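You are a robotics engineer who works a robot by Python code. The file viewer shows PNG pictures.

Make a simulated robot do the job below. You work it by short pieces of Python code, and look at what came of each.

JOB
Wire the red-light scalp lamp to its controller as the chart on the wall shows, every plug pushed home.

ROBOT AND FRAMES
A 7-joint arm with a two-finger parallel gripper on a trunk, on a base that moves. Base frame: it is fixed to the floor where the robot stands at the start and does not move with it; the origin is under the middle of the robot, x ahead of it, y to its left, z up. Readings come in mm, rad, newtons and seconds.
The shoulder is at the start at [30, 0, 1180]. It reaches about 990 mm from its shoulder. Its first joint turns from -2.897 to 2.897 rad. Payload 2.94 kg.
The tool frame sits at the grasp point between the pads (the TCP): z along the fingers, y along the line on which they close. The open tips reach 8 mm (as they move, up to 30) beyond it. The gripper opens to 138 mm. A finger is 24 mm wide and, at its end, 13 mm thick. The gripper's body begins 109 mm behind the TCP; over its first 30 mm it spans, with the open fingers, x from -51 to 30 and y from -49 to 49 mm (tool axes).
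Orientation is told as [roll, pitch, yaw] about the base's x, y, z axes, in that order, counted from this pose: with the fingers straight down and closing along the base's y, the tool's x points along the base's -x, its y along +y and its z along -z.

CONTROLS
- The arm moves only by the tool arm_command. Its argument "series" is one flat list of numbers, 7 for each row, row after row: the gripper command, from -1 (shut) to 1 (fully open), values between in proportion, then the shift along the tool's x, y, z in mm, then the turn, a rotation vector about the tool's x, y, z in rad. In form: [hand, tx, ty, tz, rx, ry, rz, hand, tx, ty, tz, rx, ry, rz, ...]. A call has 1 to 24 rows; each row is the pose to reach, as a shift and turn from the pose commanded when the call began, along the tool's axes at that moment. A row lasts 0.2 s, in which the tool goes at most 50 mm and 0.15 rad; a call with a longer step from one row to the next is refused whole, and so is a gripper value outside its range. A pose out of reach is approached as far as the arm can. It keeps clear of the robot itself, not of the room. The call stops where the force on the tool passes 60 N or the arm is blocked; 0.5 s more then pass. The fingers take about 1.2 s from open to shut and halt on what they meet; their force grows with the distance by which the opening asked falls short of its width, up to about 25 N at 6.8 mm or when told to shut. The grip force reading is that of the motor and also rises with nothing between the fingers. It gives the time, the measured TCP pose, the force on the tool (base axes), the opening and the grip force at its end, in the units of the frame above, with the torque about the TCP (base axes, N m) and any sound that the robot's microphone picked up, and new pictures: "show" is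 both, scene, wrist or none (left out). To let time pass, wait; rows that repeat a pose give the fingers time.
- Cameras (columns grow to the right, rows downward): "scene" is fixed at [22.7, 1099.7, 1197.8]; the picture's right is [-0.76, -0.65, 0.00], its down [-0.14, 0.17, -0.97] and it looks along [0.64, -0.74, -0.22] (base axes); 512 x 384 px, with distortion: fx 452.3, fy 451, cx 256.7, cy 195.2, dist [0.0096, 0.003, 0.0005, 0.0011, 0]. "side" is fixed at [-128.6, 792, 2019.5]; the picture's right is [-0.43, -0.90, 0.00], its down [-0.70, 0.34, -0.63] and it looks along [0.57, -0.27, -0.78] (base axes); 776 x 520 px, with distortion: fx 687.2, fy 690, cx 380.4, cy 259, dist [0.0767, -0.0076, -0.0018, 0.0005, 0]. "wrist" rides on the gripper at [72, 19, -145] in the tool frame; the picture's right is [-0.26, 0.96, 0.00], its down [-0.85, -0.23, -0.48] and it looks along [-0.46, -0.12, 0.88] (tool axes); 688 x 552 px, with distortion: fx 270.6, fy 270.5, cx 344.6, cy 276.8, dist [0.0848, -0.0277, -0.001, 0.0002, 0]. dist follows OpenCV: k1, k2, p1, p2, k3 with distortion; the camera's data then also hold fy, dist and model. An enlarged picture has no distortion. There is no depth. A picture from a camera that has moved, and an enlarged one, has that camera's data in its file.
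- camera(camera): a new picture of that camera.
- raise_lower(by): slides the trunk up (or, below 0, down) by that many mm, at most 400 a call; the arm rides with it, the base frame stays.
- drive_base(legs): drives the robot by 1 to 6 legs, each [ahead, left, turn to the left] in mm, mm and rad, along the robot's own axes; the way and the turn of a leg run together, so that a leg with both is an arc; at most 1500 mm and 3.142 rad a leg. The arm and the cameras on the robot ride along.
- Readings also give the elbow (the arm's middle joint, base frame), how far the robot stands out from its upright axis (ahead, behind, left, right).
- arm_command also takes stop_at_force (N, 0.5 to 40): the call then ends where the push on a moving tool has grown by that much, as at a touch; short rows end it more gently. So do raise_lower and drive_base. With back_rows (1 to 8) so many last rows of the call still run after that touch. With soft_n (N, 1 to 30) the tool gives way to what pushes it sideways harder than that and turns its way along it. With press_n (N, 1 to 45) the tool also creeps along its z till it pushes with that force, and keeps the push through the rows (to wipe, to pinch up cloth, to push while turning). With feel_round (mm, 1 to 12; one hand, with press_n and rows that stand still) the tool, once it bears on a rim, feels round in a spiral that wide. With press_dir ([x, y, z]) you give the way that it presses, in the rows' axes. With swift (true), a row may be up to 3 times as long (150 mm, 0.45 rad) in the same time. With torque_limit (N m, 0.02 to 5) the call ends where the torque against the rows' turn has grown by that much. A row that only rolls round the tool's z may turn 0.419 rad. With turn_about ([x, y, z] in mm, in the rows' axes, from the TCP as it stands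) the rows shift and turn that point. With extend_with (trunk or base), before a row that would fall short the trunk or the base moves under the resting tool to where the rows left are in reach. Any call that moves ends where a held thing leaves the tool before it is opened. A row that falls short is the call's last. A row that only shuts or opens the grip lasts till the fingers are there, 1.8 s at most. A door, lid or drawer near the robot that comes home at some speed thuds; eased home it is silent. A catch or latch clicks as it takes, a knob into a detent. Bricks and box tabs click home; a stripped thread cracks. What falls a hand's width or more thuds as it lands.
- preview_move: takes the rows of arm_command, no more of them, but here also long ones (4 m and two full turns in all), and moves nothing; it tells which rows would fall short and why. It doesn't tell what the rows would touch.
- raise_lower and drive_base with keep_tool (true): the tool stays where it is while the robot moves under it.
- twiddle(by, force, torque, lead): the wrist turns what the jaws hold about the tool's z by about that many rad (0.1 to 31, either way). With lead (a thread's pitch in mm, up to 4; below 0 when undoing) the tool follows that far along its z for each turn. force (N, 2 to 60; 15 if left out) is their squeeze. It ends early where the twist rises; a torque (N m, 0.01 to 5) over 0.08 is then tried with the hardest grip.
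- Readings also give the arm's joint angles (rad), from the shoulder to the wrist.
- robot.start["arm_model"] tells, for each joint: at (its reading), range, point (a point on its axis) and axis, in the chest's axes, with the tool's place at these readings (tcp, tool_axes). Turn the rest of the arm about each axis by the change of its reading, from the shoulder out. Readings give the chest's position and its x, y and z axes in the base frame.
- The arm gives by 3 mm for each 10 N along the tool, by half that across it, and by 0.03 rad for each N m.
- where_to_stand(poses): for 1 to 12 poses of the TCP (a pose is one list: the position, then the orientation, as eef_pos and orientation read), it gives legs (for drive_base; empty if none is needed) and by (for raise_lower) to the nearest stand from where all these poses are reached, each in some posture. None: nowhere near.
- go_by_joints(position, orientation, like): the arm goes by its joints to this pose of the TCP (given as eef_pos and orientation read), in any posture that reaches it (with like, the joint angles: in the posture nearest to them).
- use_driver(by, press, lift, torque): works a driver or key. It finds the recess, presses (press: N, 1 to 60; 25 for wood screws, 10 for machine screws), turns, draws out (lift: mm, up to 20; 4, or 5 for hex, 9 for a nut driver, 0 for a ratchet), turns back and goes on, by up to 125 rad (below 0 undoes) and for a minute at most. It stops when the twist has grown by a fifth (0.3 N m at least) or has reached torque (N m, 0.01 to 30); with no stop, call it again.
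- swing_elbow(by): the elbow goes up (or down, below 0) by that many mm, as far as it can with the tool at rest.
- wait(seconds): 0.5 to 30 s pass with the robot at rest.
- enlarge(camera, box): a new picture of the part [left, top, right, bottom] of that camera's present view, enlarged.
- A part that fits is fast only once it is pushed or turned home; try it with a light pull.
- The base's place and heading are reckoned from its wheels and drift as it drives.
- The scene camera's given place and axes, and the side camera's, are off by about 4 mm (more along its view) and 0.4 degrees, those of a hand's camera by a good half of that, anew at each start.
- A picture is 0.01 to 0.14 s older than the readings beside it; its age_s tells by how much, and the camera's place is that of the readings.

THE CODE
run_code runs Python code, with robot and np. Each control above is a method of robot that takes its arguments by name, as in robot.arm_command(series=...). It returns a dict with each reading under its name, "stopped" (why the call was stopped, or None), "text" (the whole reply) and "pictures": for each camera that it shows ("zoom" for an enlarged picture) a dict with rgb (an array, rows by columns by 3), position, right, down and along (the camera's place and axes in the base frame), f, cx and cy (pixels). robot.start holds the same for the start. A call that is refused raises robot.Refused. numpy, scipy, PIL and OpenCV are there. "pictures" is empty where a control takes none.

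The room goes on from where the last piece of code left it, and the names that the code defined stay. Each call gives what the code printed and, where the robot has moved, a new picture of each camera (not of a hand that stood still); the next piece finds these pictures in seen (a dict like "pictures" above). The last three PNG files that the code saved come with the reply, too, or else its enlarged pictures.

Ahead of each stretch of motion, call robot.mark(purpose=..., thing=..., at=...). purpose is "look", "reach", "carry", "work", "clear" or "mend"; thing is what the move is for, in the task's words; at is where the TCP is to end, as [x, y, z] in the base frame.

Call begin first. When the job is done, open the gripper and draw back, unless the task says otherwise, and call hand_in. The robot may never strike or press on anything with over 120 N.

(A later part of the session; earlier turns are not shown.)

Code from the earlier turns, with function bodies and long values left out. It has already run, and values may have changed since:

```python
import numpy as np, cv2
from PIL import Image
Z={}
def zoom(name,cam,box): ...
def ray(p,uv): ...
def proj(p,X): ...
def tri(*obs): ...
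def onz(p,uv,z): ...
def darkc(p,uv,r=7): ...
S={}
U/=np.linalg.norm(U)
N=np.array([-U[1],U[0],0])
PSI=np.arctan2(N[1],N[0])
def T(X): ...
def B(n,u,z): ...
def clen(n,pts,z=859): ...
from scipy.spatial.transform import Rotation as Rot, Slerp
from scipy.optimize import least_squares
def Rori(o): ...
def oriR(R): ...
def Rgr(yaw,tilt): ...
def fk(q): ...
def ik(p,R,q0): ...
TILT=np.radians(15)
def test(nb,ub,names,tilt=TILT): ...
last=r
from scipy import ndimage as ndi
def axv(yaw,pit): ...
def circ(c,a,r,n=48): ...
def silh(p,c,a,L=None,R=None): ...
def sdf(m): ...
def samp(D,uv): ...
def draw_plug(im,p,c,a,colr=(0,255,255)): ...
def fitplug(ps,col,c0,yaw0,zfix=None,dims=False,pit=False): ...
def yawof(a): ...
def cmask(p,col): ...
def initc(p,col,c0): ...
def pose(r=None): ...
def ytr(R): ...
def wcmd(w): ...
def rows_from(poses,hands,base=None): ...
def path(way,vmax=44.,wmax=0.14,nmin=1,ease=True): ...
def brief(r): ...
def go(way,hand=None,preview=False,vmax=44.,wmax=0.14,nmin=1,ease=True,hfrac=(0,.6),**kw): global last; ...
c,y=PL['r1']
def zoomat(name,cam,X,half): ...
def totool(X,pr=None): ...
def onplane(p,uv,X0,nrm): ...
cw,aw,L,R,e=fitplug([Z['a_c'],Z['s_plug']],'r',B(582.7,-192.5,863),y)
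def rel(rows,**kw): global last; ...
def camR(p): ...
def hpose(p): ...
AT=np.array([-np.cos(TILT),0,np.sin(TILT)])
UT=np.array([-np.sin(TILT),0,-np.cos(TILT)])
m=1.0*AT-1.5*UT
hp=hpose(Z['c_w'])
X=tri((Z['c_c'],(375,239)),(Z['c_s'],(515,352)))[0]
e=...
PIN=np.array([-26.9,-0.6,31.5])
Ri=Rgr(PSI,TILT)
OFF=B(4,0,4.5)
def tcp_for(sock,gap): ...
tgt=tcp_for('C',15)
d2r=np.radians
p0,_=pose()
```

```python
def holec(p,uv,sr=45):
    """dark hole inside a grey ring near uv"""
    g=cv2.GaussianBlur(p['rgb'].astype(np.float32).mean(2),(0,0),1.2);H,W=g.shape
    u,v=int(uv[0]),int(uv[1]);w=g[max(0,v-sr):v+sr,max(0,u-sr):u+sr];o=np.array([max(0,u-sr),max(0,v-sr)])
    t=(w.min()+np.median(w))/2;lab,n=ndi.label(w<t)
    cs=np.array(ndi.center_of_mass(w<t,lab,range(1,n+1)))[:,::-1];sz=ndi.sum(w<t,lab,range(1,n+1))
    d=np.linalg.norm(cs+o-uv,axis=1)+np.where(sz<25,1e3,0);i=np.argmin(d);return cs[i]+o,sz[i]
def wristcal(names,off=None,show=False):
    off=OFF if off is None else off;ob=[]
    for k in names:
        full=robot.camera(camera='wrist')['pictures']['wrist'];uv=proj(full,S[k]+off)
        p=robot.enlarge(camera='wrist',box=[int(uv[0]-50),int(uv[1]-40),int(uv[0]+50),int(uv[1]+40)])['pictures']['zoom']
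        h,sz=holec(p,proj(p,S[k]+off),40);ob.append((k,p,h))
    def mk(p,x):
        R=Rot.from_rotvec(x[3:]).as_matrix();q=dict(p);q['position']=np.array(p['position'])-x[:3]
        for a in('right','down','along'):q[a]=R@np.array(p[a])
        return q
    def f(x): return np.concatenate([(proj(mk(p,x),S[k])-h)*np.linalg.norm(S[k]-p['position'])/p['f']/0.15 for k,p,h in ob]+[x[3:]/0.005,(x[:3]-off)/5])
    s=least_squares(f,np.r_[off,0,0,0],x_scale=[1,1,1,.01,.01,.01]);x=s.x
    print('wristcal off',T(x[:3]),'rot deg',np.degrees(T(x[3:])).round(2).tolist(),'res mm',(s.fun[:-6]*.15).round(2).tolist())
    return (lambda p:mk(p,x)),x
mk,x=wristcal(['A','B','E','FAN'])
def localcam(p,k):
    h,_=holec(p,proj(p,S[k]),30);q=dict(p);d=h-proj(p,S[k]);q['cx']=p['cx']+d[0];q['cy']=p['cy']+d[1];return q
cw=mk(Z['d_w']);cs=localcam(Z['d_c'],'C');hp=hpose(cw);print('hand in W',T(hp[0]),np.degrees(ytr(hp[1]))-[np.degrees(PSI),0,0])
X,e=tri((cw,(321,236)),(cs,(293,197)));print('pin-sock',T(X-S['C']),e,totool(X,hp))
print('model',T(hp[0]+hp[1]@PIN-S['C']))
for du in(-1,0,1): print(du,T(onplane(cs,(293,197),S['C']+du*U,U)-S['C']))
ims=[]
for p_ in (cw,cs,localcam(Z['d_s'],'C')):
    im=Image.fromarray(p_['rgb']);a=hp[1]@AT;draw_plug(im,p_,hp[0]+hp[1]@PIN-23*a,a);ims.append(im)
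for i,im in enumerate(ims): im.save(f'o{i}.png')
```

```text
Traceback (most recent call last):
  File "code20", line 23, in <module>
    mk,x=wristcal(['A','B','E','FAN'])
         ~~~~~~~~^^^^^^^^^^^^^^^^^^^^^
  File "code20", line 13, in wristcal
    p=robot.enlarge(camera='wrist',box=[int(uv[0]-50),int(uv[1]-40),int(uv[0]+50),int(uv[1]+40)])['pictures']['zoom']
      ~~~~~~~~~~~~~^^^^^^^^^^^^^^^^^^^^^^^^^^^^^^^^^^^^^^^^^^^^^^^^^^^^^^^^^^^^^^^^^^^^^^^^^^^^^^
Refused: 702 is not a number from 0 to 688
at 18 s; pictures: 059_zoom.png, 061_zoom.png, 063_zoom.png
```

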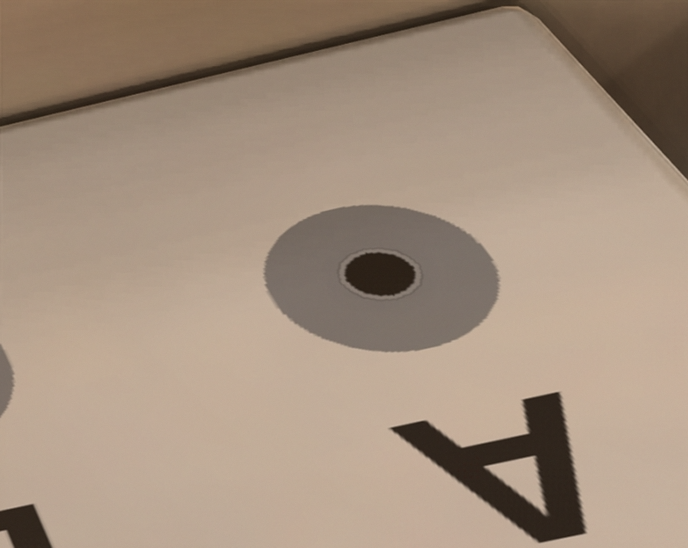

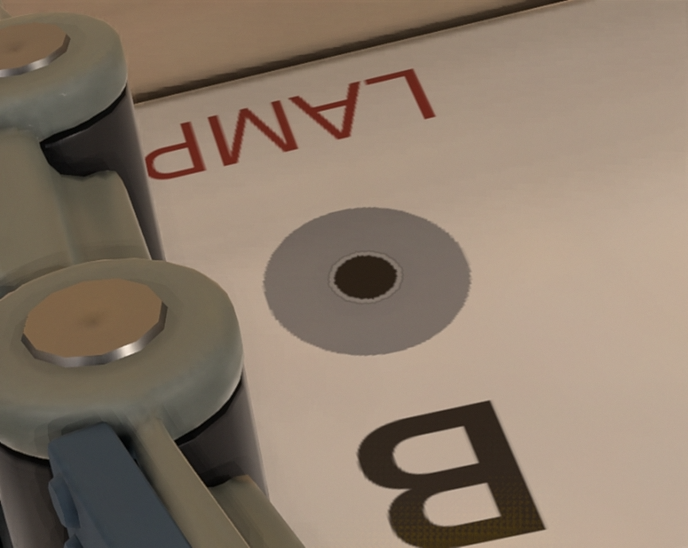

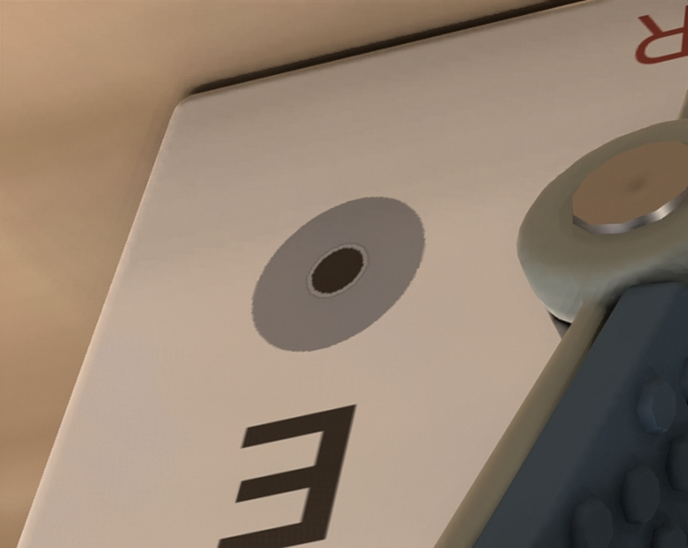

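```python
def holec(p,uv,sr=45):
    g=cv2.GaussianBlur(p['rgb'].astype(np.float32).mean(2),(0,0),1.2)
    u,v=int(uv[0]),int(uv[1]);w=g[max(0,v-sr):v+sr,max(0,u-sr):u+sr];o=np.array([max(0,u-sr),max(0,v-sr)])
    t=(w.min()+np.median(w))/2;lab,n=ndi.label(w<t)
    cs=np.array(ndi.center_of_mass(w<t,lab,range(1,n+1)))[:,::-1];sz=ndi.sum(w<t,lab,range(1,n+1))
    d=np.linalg.norm(cs+o-uv,axis=1)+np.where(sz<25,1e3,0);i=np.argmin(d);return cs[i]+o,sz[i]
def wristcal(names,off=None):
    off=OFF if off is None else off;ob=[];full=robot.camera(camera='wrist')['pictures']['wrist']
    for k in names:
        uv=proj(full,S[k]+off);u=np.clip(uv[0],51,637);v=np.clip(uv[1],41,511)
        p=robot.enlarge(camera='wrist',box=[int(u-50),int(v-40),int(u+50),int(v+40)])['pictures']['zoom']
        h,sz=holec(p,proj(p,S[k]+off),90);ob.append((k,p,h))
    def mk(p,x):
        R=Rot.from_rotvec(x[3:]).as_matrix();q=dict(p);q['position']=np.array(p['position'])-x[:3]
        for a in('right','down','along'):q[a]=R@np.array(p[a])
        return q
    def f(x): return np.concatenate([(proj(mk(p,x),S[k])-h)*np.linalg.norm(S[k]-p['position'])/p['f']/0.15 for k,p,h in ob]+[x[3:]/0.005,(x[:3]-off)/5])
    s=least_squares(f,np.r_[off,0,0,0],x_scale=[1,1,1,.01,.01,.01]);x=s.x
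    print('wristcal off',T(x[:3]),'rot deg',np.degrees(T(x[3:])).round(2).tolist(),'res mm',(s.fun[:-6]*.15).round(2).tolist())
    return (lambda p:mk(p,x)),x
def localcam(p,k):
    h,_=holec(p,proj(p,S[k]),22);q=dict(p);d=h-proj(p,S[k]);q['cx']=p['cx']+d[0];q['cy']=p['cy']+d[1];return q
mk,x=wristcal(['A','B','E','FAN'])
cw=mk(Z['d_w']);cs=localcam(Z['d_c'],'C');hp=hpose(cw);print('hand in W',T(hp[0]),np.degrees(ytr(hp[1]))-[np.degrees(PSI),0,0])
X,e=tri((cw,(321,236)),(cs,(293,197)));print('pin-sock',T(X-S['C']),e,totool(X,hp))
print('model',T(hp[0]+hp[1]@PIN-S['C']))
for du in(-1,0,1): print(du,T(onplane(cs,(293,197),S['C']+du*U,U)-S['C']))
ims=[]
for p_ in (cw,cs,localcam(Z['d_s'],'C')):
    im=Image.fromarray(p_['rgb']);a=hp[1]@AT;draw_plug(im,p_,hp[0]+hp[1]@PIN-23*a,a);ims.append(im)
for i,im in enumerate(ims): im.save(f'o{i}.png')
```

```text
wristcal off [ 1.2 -1.9  7. ] rot deg [-0.16, -0.0, 0.3] res mm [-0.19, -0.02, 0.15, -0.05, -0.0, 0.04, 0.04, 0.01]
hand in W [ 850.3 -129.6  917.8] [-0.  15.4 -0.2]
pin-sock [-18.2   2.9  -0.9] [0.2, 0.2] [-25.2  -2.   29.5]
model [-16.1   1.5  -2.4]
-1 [-20.2  -1.    0.3]
0 [-19.8   0.   -0. ]
1 [-19.3   1.   -0.4]
at 18 s; pictures: o0.png, o1.png, o2.png
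```

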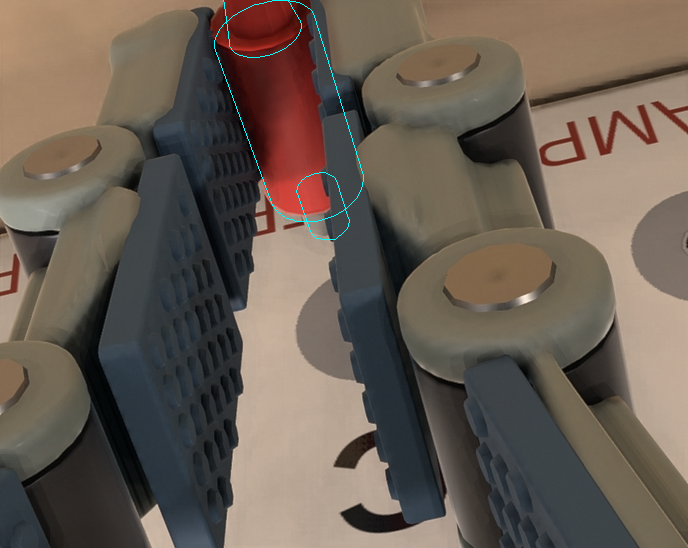

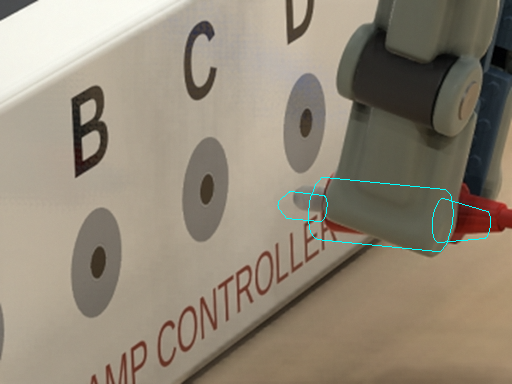

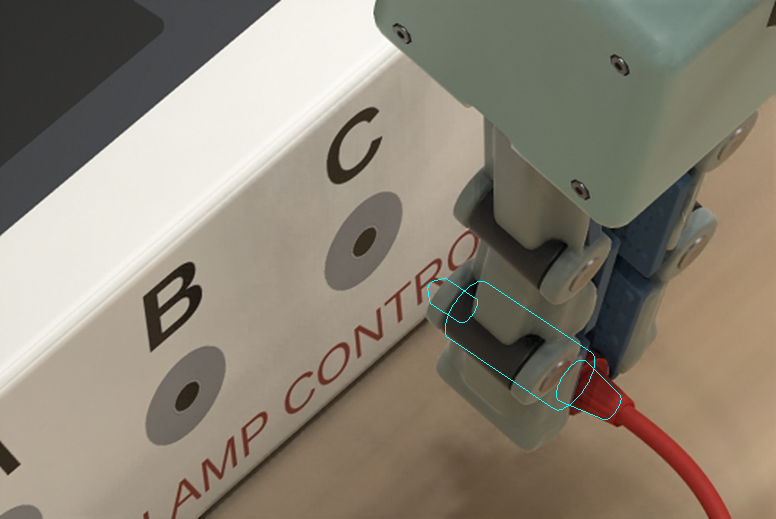

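```python
X,e=tri((cw,(328,234)),(cs,(293,197)));print('pin-sock',T(X-S['C']),e,totool(X,hp));PIN=totool(X,hp)
def tl(n,u,z): return pose()[1].T@B(n,u,z)
d=T(X-S['C'])
robot.mark(purpose='work',thing='red lead plug into controller socket C',at=(pose()[0]+B(-d[0]+9.5,-d[1],-d[2])).tolist())
rel([(-1,tl(8,-d[1]*.8,-d[2]*.8)),(-1,tl(-d[0]-3,-d[1],-d[2]))],show='none')
mk,x=wristcal(['A','B','E','FAN'])
zoomat('d_w','wrist',S['C']+OFF-10*N,30);zoomat('d_c','scene',S['C']-10*N,30);zoomat('d_s','side',S['C']-10*N,40)
cw=mk(Z['d_w']);cs=localcam(Z['d_c'],'B') if False else Z['d_c'];hp=hpose(cw);print('model',T(hp[0]+hp[1]@PIN-S['C']))
```

```text
pin-sock [-18.7   1.8  -0.5] [0.3, 0.3] [-24.9  -0.9  29. ]
t 18.5 stop None | nuz [ 869.  -132.1  924.6] yawrel -0.3 tilt 15.3 roll -0.1 | F [-0.6  0.2  0.6] w 13.0 g 24.6 q [0.69, 1.09, 0.72, 1.21, -0.74, 0.83, 0.09]
    joints allow a turn about the tool's z of: [3.84, -3.316]
wristcal off [0.4 0.7 6.3] rot deg [-0.14, 0.01, 0.23] res mm [-0.12, 0.01, 0.11, -0.02, -0.0, 0.02, 0.02, -0.01]
model [-1.1 -0.1 -0.2]
at 19 s; pictures: scene, wrist, side, d_w.png, d_c.png, d_s.png
```

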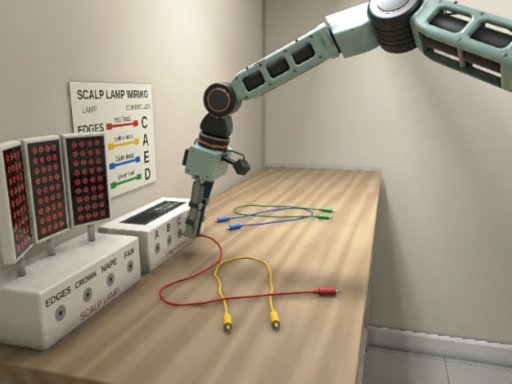

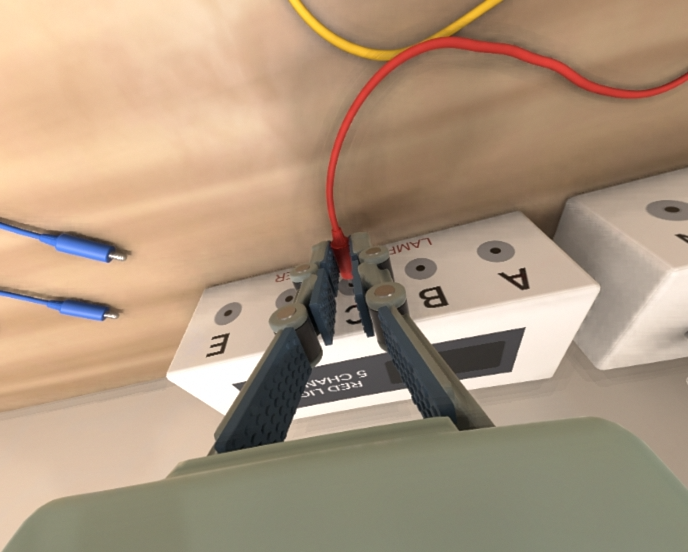

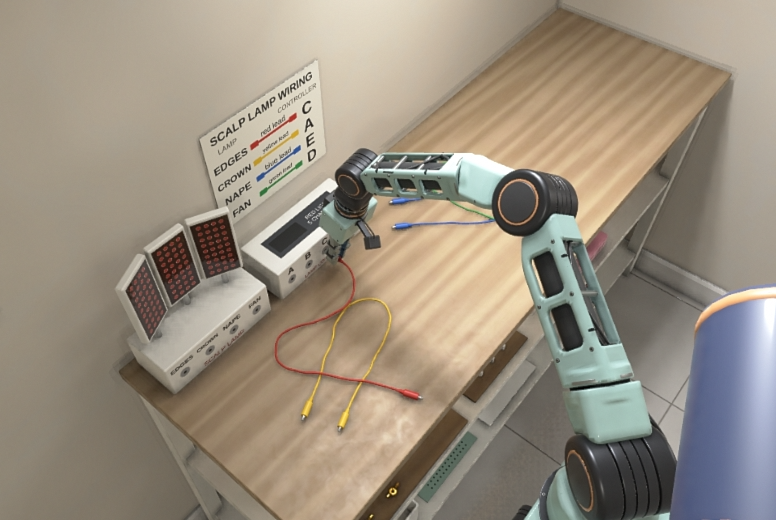

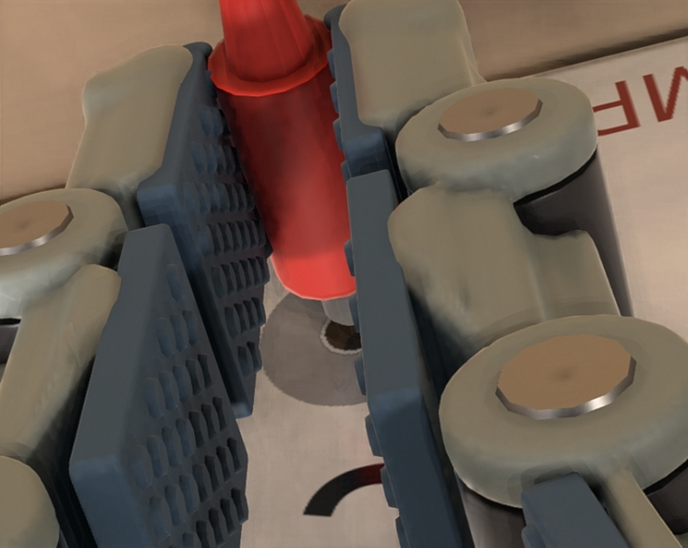

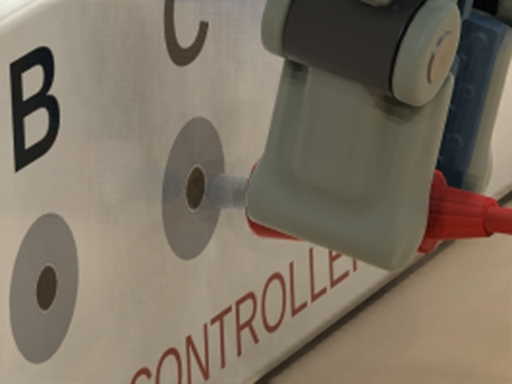

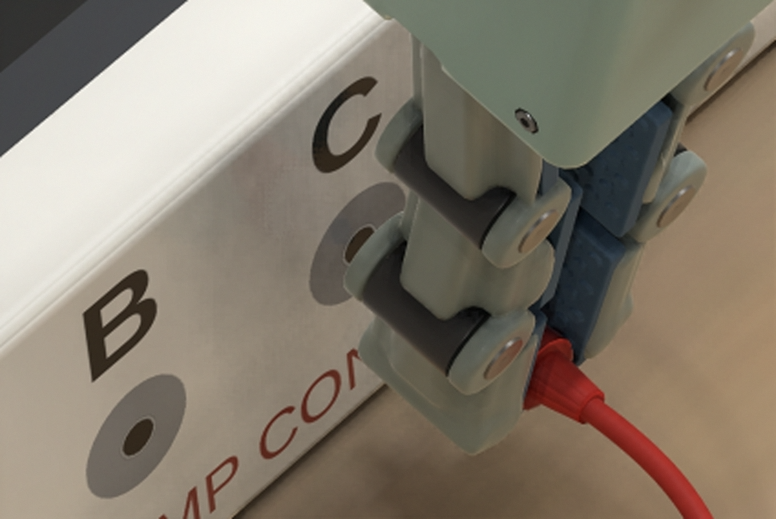

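```python
pA=pose()[0]
rel([(-1,tl(s_,0,0.2)) for s_ in np.arange(1.3,13.1,1.3)]+[(-1,tl(13,0,0.2))]*2,stop_at_force=14,show='none')
print(T(pose()[0]-pA))
def look(k,cal,half=30):
    global cw,hp
    mk,x=wristcal(cal)
    zoomat('d_w','wrist',S[k]+OFF-10*N,half);zoomat('d_c','scene',S[k]-10*N,half);zoomat('d_s','side',S[k]-10*N,half+10)
    cw=mk(Z['d_w']);hp=hpose(cw);print('model pin-sock',T(hp[0]+hp[1]@PIN-S[k]),'hand ypr',np.degrees(ytr(hp[1]))-[np.degrees(PSI),0,0])
look('C',['A','B','E','FAN'])
```

```text
t 21.1 stop None | nuz [ 876.9 -131.9  926.3] yawrel 0.1 tilt 14.4 roll -0.2 | F [-11.8  -0.4   0.9] w 13.0 g 25.0 q [0.66, 1.12, 0.71, 1.13, -0.73, 0.88, 0.07]
    mean force: [-10.01, -5.04, 1.12]
    joints allow a turn about the tool's z of: [3.665, -3.142]
[7.9 0.2 1.7]
wristcal off [1.5 0.6 8.8] rot deg [-0.13, -0.01, 0.3] res mm [-0.18, -0.01, 0.16, -0.05, -0.0, 0.04, 0.03, 0.01]
model pin-sock [ 6.5  0.3 -0.2] hand ypr [ 0.2 14.5 -0.4]
at 21 s; pictures: scene, wrist, side, d_w.png, d_c.png, d_s.png
```

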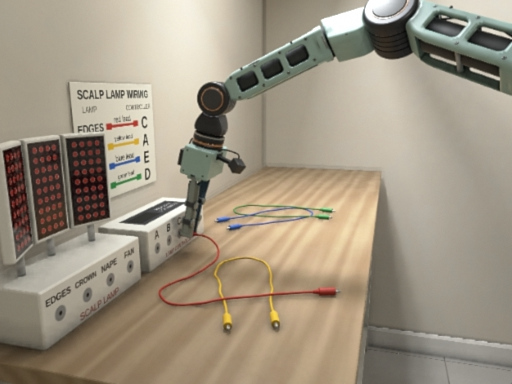

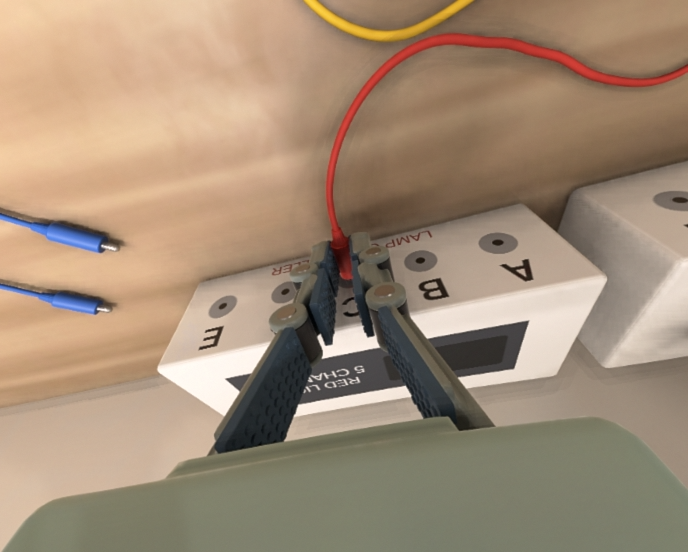

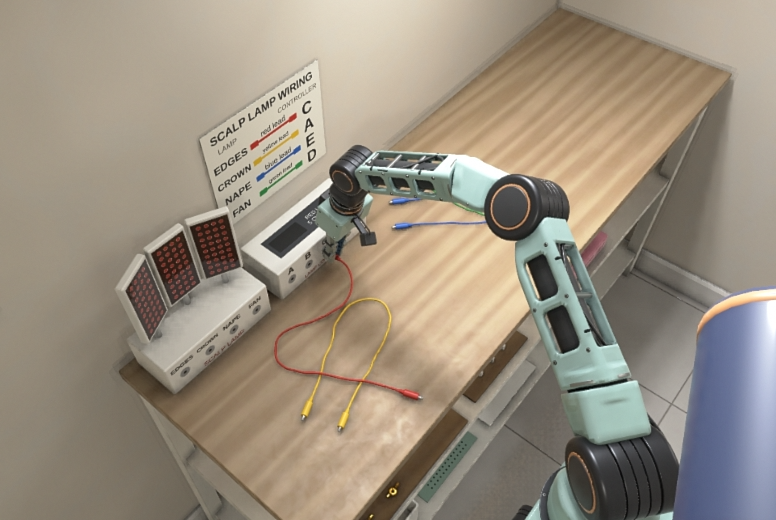

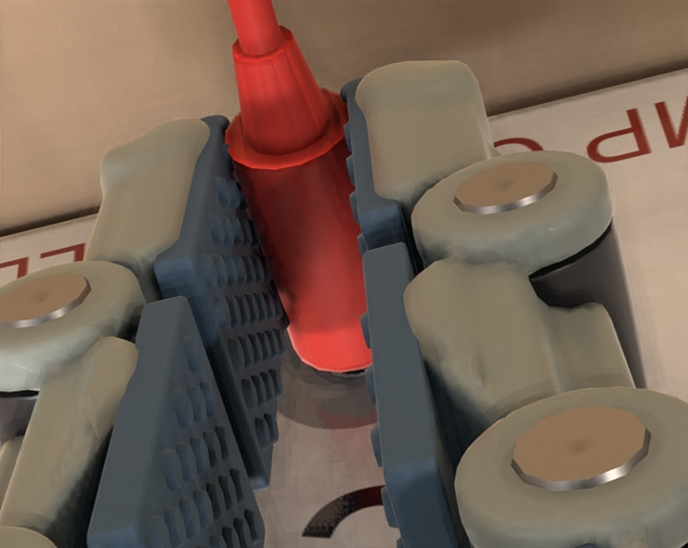

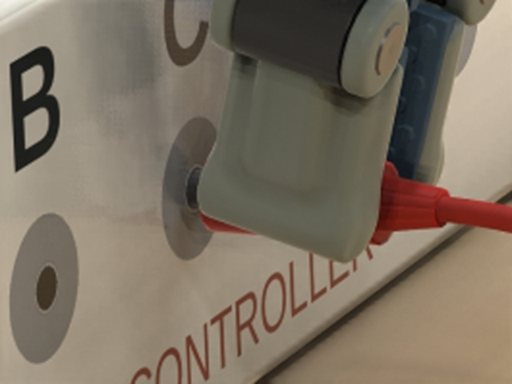

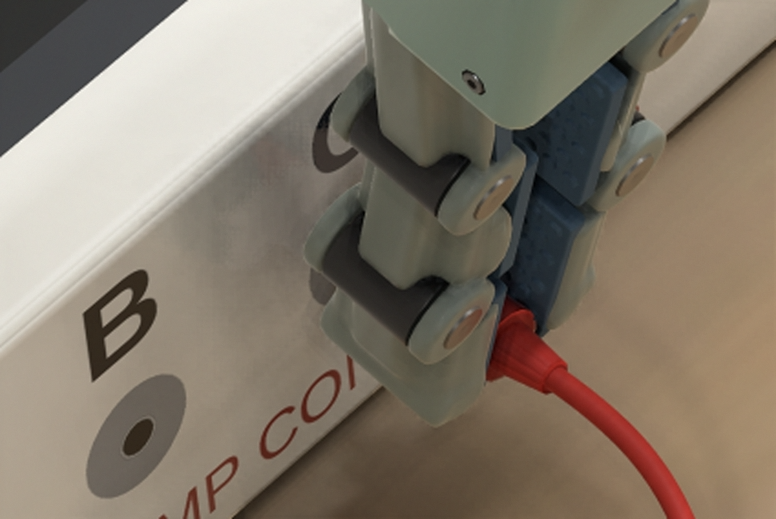

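```python
pA=pose()[0]
rel([(-1,tl(s_,0,0)) for s_ in np.arange(1,5.1,1)]+[(-1,tl(5,0,0))]*2,stop_at_force=14,show='none')
print(T(pose()[0]-pA))
look('C',['A','B','E','FAN'])
```

```text
t 22.7 stop None | nuz [ 882.2 -131.5  927.1] yawrel 0.1 tilt 14.3 roll -0.2 | F [-12.7  -0.9   0.2] w 13.0 g 24.7 q [0.65, 1.13, 0.71, 1.1, -0.73, 0.89, 0.06]
    mean force: [-11.09, -5.49, 0.38]
    joints allow a turn about the tool's z of: [3.665, -3.142]
    heard: snap
[5.3 0.4 0.8]
wristcal off [ 2.7 -0.7  7.2] rot deg [-0.11, -0.01, 0.17] res mm [-0.2, -0.04, 0.16, -0.08, -0.01, 0.06, 0.04, 0.04]
model pin-sock [10.5  0.4 -0.3] hand ypr [ 0.3 14.3 -0.4]
at 23 s; pictures: scene, wrist, side, d_w.png, d_c.png, d_s.png
```

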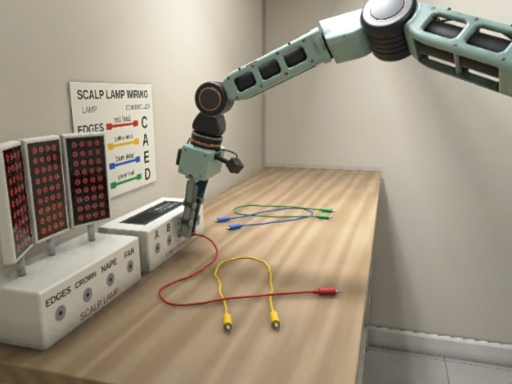

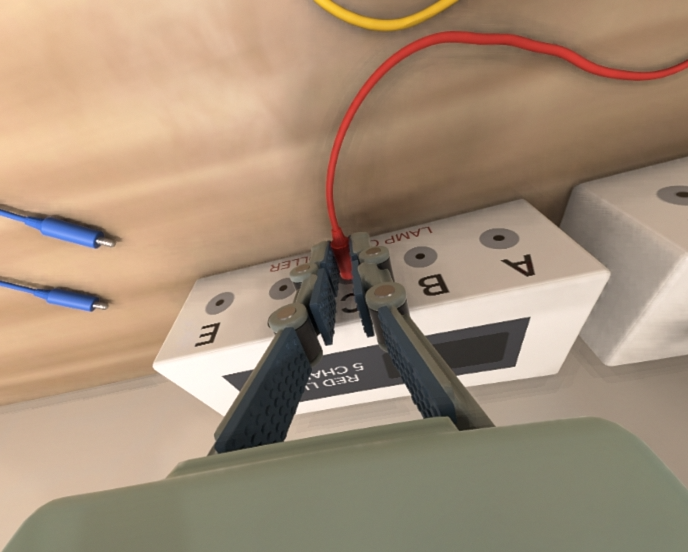

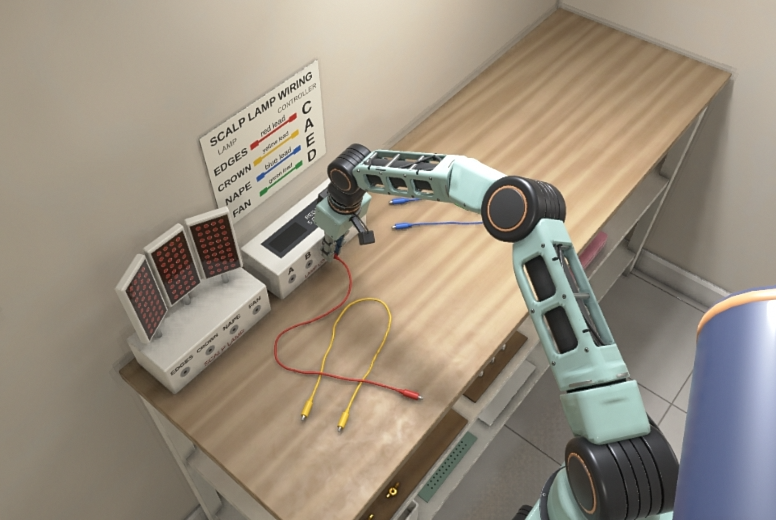

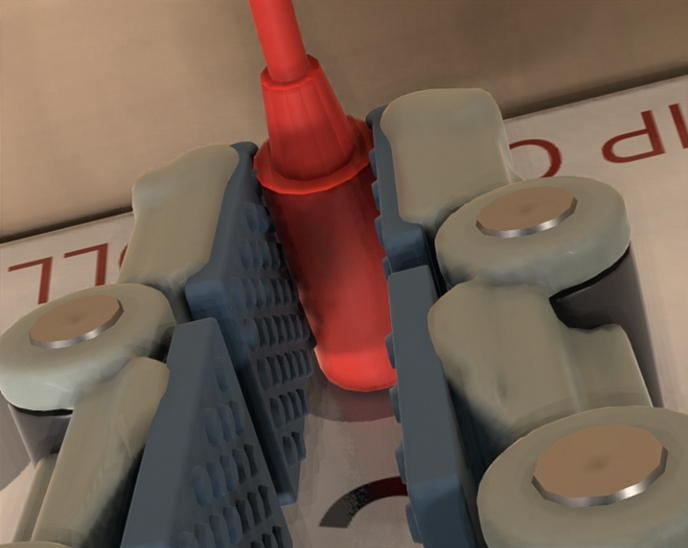

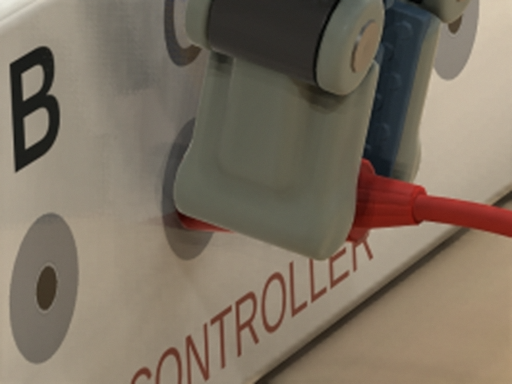

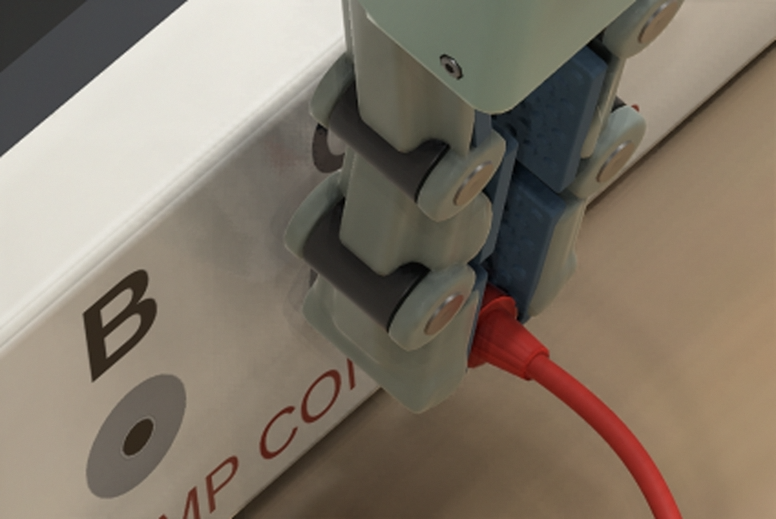

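```python
pA=pose()[0]
rel([(-1,tl(-s_,0,0)) for s_ in (2.5,4.5,6,6.5,6.5,6.5)],show='none')
print(T(pose()[0]-pA))
look('C',['A','B','E','FAN'])
```

```text
t 24.0 stop None | nuz [ 881.9 -131.5  926.8] yawrel 0.0 tilt 14.8 roll -0.1 | F [-2.  -0.  -1.6] w 13.0 g 24.7 q [0.66, 1.12, 0.71, 1.13, -0.73, 0.87, 0.06]
    mean force: [-2.0, -1.34, -1.79]
    joints allow a turn about the tool's z of: [3.665, -3.142]
[-0.3 -0.  -0.3]
wristcal off [ 1.2 -1.1  7.4] rot deg [-0.1, -0.0, 0.35] res mm [-0.23, -0.06, 0.17, -0.11, 0.01, 0.09, 0.05, 0.06]
model pin-sock [10.5  0.4 -0.2] hand ypr [ 0.3 15.  -0.3]
at 24 s; pictures: scene, wrist, side, d_w.png, d_c.png, d_s.png
```

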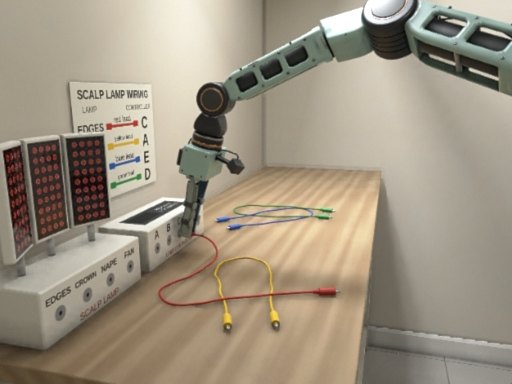

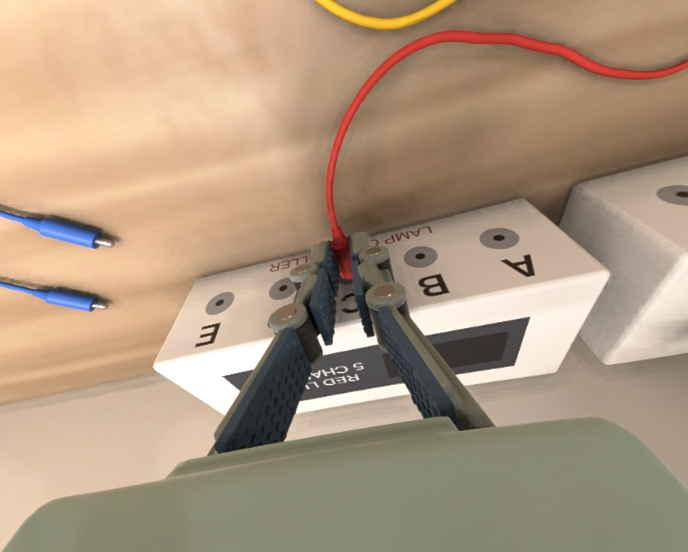

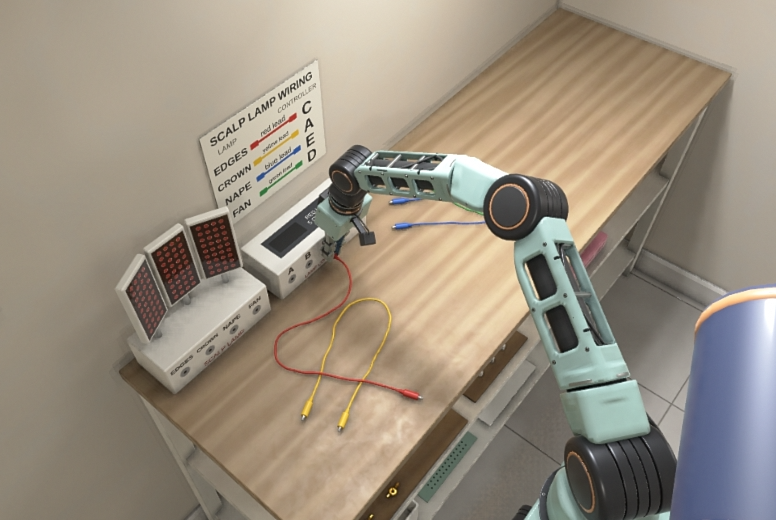

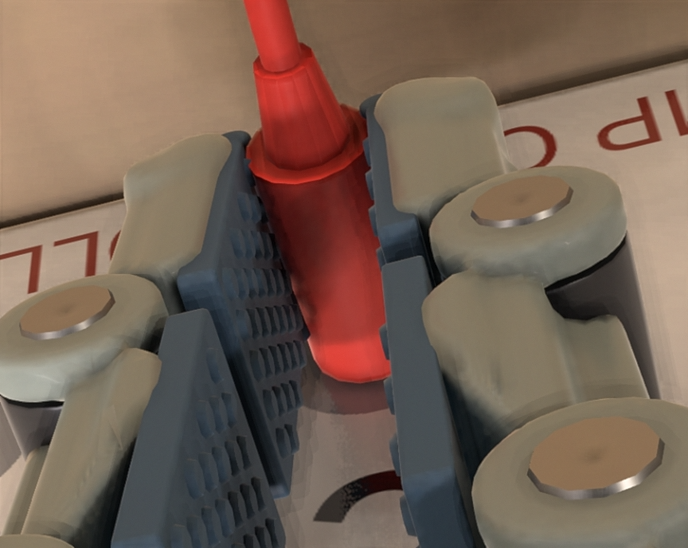

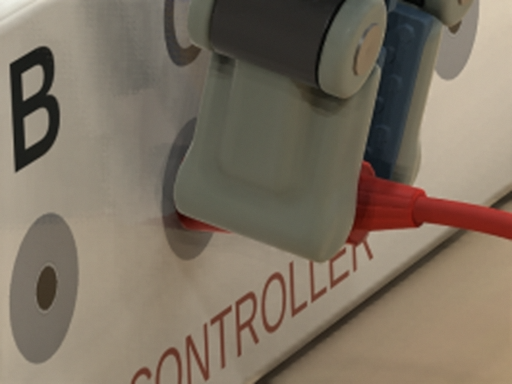

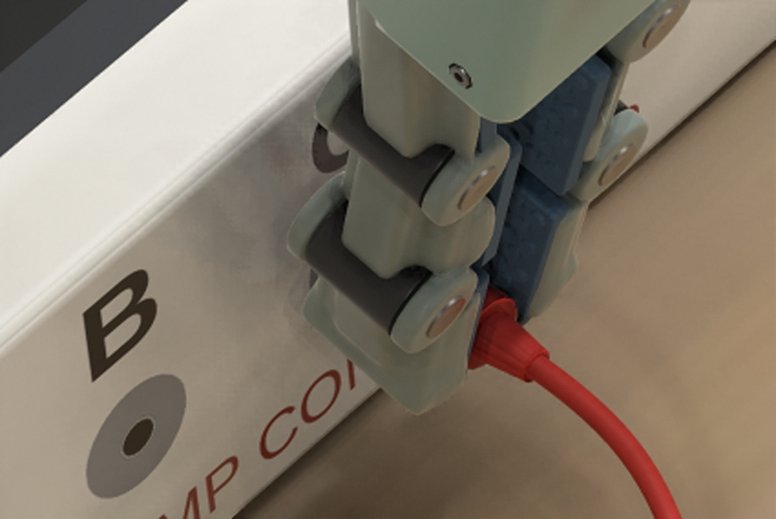

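```python
rel([(-1,tl(-s_,0,0)) for s_ in (2,3.5,3.5,3.5)],show='none')
mk,x=wristcal(['A','B','E','FAN']);hp=hpose(mk(robot.camera(camera='wrist')['pictures']['wrist']));print('pin-sock',T(hp[0]+hp[1]@PIN-S['C']))
zoomat('r2_s','side',B(560,-266,864),60)
```

```text
t 24.9 stop None | nuz [ 880.1 -132.5  924.6] yawrel -0.0 tilt 15.5 roll -0.3 | F [ 5.3  3.3 -3.4] w 13.0 g 24.6 q [0.66, 1.11, 0.71, 1.15, -0.73, 0.85, 0.08]
    mean force: [4.87, 0.22, -3.08]
    joints allow a turn about the tool's z of: [3.665, -3.142]
wristcal off [ 2.3 -1.9  6.7] rot deg [0.02, -0.01, 0.24] res mm [-0.24, -0.06, 0.18, -0.1, 0.0, 0.07, 0.06, 0.06]
pin-sock [10.4  0.4 -0.1]
at 25 s; pictures: scene, wrist, side, r2_s.png
```

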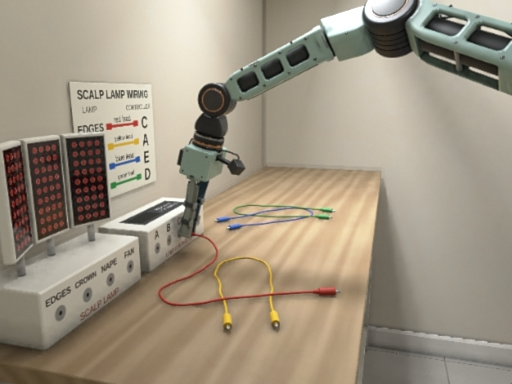

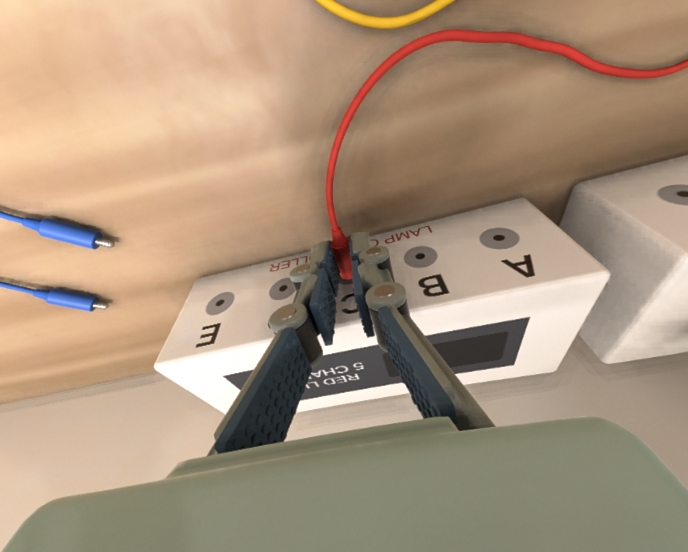

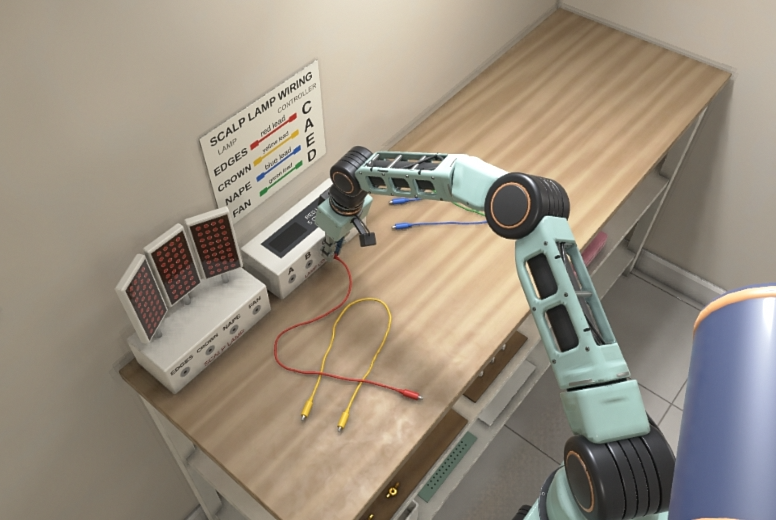

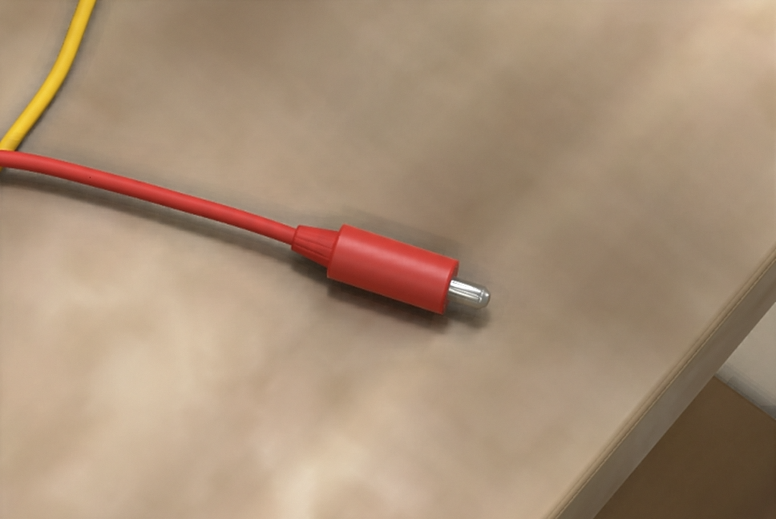

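```python
ZW=864.1
def locate(name,col,c0,yaw0,z=ZW):
    p=Z[name];c0=np.array(c0,float);c0[2]=z
    c,a,L,R,e=fitplug([p],col,initc(p,col,c0),yaw0,zfix=z);y=yawof(a);y+=2*np.pi*np.round((yaw0-y)/(2*np.pi))
    print(name,T(c),'yawrel %.1f'%np.degrees(y-PSI),'res %.2f'%e);return c,y
c,y=locate('r2_s','r',B(560,-266,864),PSI+d2r(200))
OFFP=B(2.5,-1.5,4.7)   # fixed cameras -> hand, on the bench
GR=np.array([-3.5,-0.8,27.0]) # plug centre in the tool frame wanted at the grasp
def pregrasp(c,y,back=35):
    R=Rgr(y,TILT);return c+OFFP-R@(GR+[0,0,back])
p0,Rb=pose()
way=[(p0+B(-12,0,38),PSI+d2r(0),TILT),(B(760,-180,1000),PSI+d2r(70),TILT),(pregrasp(c,y,65),y-d2r(15),TILT),(pregrasp(c,y),y,TILT)]
go(way,hand=wcmd(30),preview=True)
```

```text
r2_s [ 559.4 -266.6  864.1] yawrel 199.7 res 0.07
27 rows
every row is in reach
at 25 s; pictures: scene, wrist, side
```

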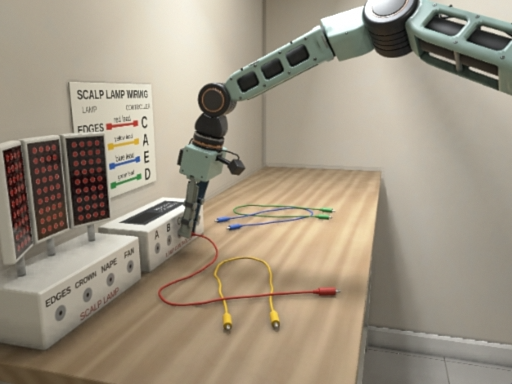

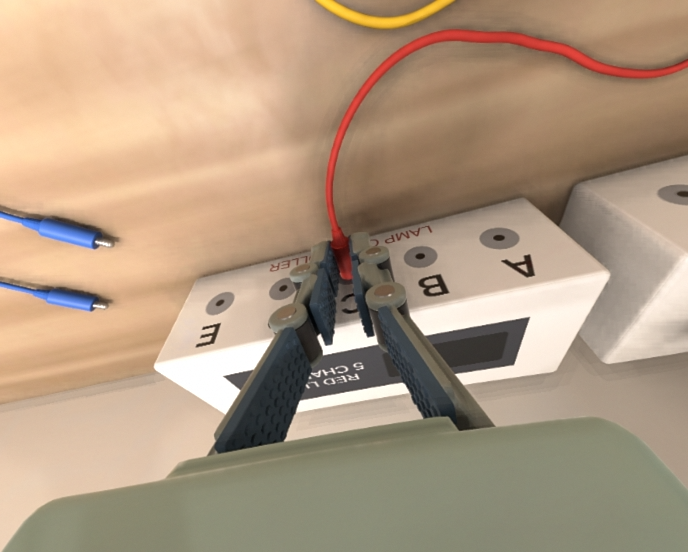

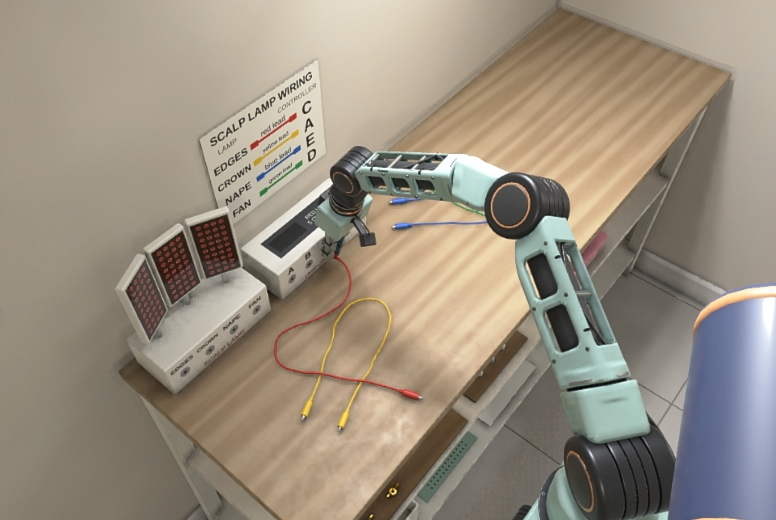

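```python
def release(w=30,unload=2.2):
    m=tl(unload,0,0)
    return rel([(-1,m),(wcmd(w),m)],show='none')
robot.mark(purpose='clear',thing='red lead plug in socket C',at=(p0+B(-12,0,38)).tolist())
release()
robot.mark(purpose='reach',thing='red lead, second plug',at=pregrasp(c,y,0).tolist())
go(way,show='none')
zoomat('a_w','wrist',c+[0,0,15],45);zoomat('a_c','scene',c+[0,0,25],55);zoomat('a_s','side',S['C'],50)
```

```text
t 25.7 stop None | nuz [ 878.6 -132.2  925.3] yawrel -0.0 tilt 15.5 roll -0.3 | F [-0.2  0.1 -0.6] w 30.4 g 0.0 q [0.66, 1.1, 0.71, 1.15, -0.73, 0.85, 0.07]
    joints allow a turn about the tool's z of: [3.665, -3.142]
t 31.9 stop None | nuz [ 581.8 -275.2  926.3] yawrel -160.4 tilt 15.4 roll 0.0 | F [-0.2  1.1 -0.6] w 30.4 g 0.1 q [0.99, 1.2, 1.33, 1.98, -1.17, 1.45, -2.62]
    joints allow a turn about the tool's z of: [6.283, -0.349]
at 32 s; pictures: scene, wrist, side, a_w.png, a_c.png, a_s.png
```

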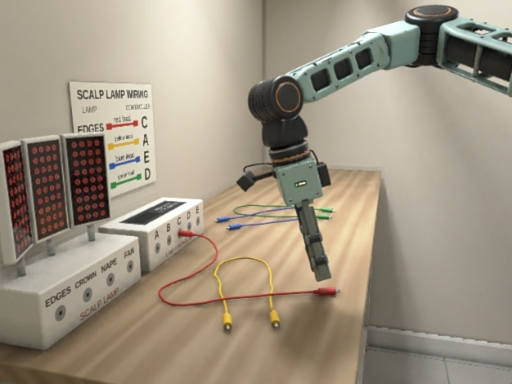

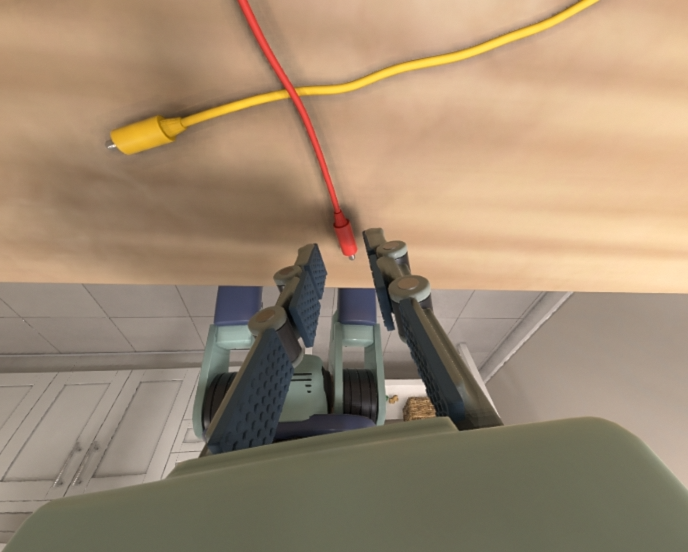

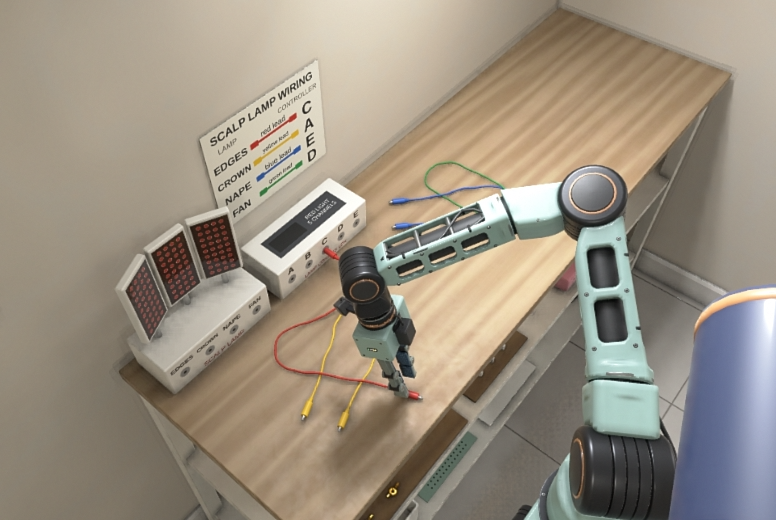

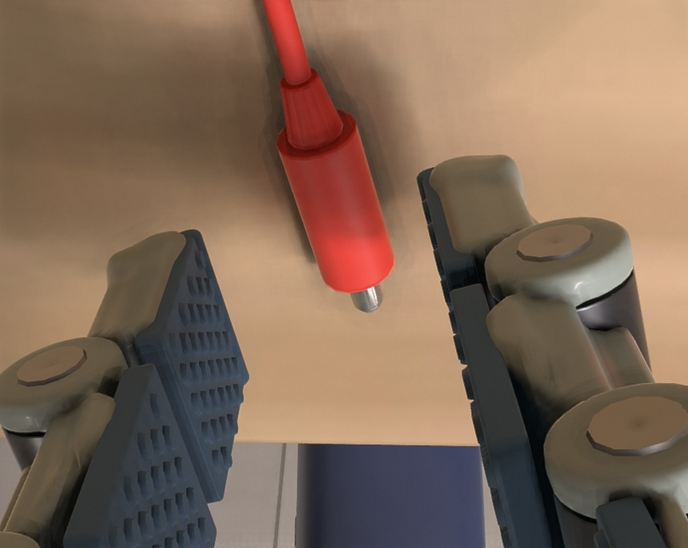

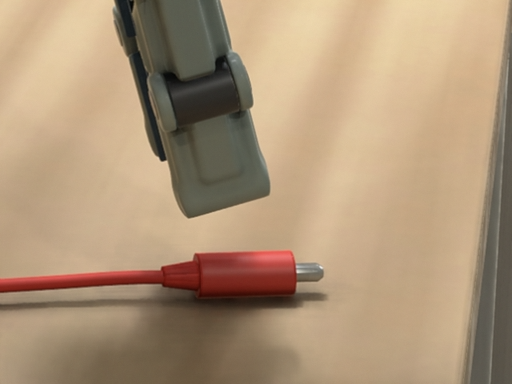

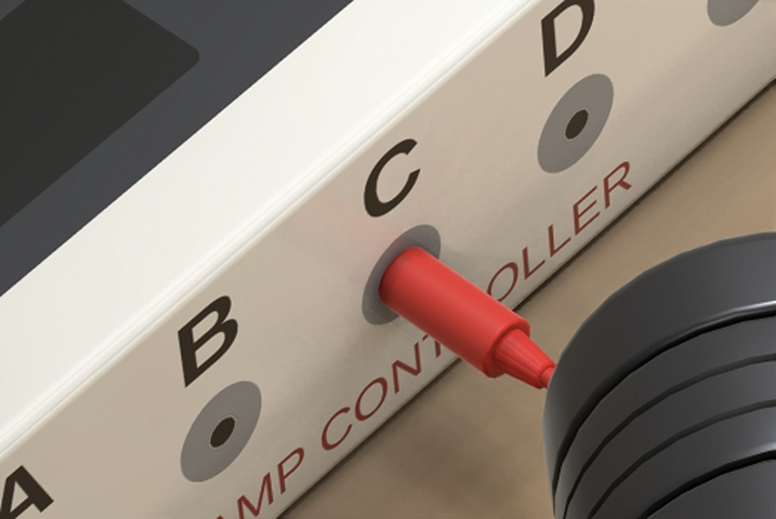

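```python
def fkpose(r=None):
    r=r or last;p,R,_=fk(r['joint angles']);C=np.array(r['chest axes']).T
    return np.array(r['chest position'])+C@p,C@R
def pregrasp_meas(col,c,y,name='a_w'):
    hp=hpose(Z[name]);zs=[hp[0][2],pose()[0][2]]
    print('z cam/eef/fk',np.round(zs,1),round(fkpose()[0][2],1))
    dz=hp[0][2]-np.mean(zs)
    cc,yy=locate(name,col,c+OFFP,y,z=868.6+dz)
    t=totool(cc,hp);dy=(yy-ytr(hp[1])[0]+np.pi)%(2*np.pi)-np.pi
    print('plug in tool',t,'dyaw %.1f'%np.degrees(dy));return t,dy,hp
t,dy,hp=pregrasp_meas('r',c,y)
# check on the height by the scene camera
yv=hp[1][:,1];cW=c.copy()
for uv in[(187,218),(270,196)]: print(T(onplane(Z['a_c'],uv,cW+yv*(-0.8-t[1]-26.5),yv)))
print('plug by scene',T(onplane(Z['a_c'],(324,270),cW,yv)))
```

```text
z cam/eef/fk [926.8 926.3] 927.4
a_w [ 565.9 -267.9  868.8] yawrel 199.7 res 0.13
plug in tool [-1.3  0.6 60.5] dyaw 0.2
[ 574.8 -301.6  895.4]
[ 553.1 -293.9  901.3]
plug by scene [ 540.3 -259.9  865.8]
at 32 s; pictures: none, as the robot has not moved
```

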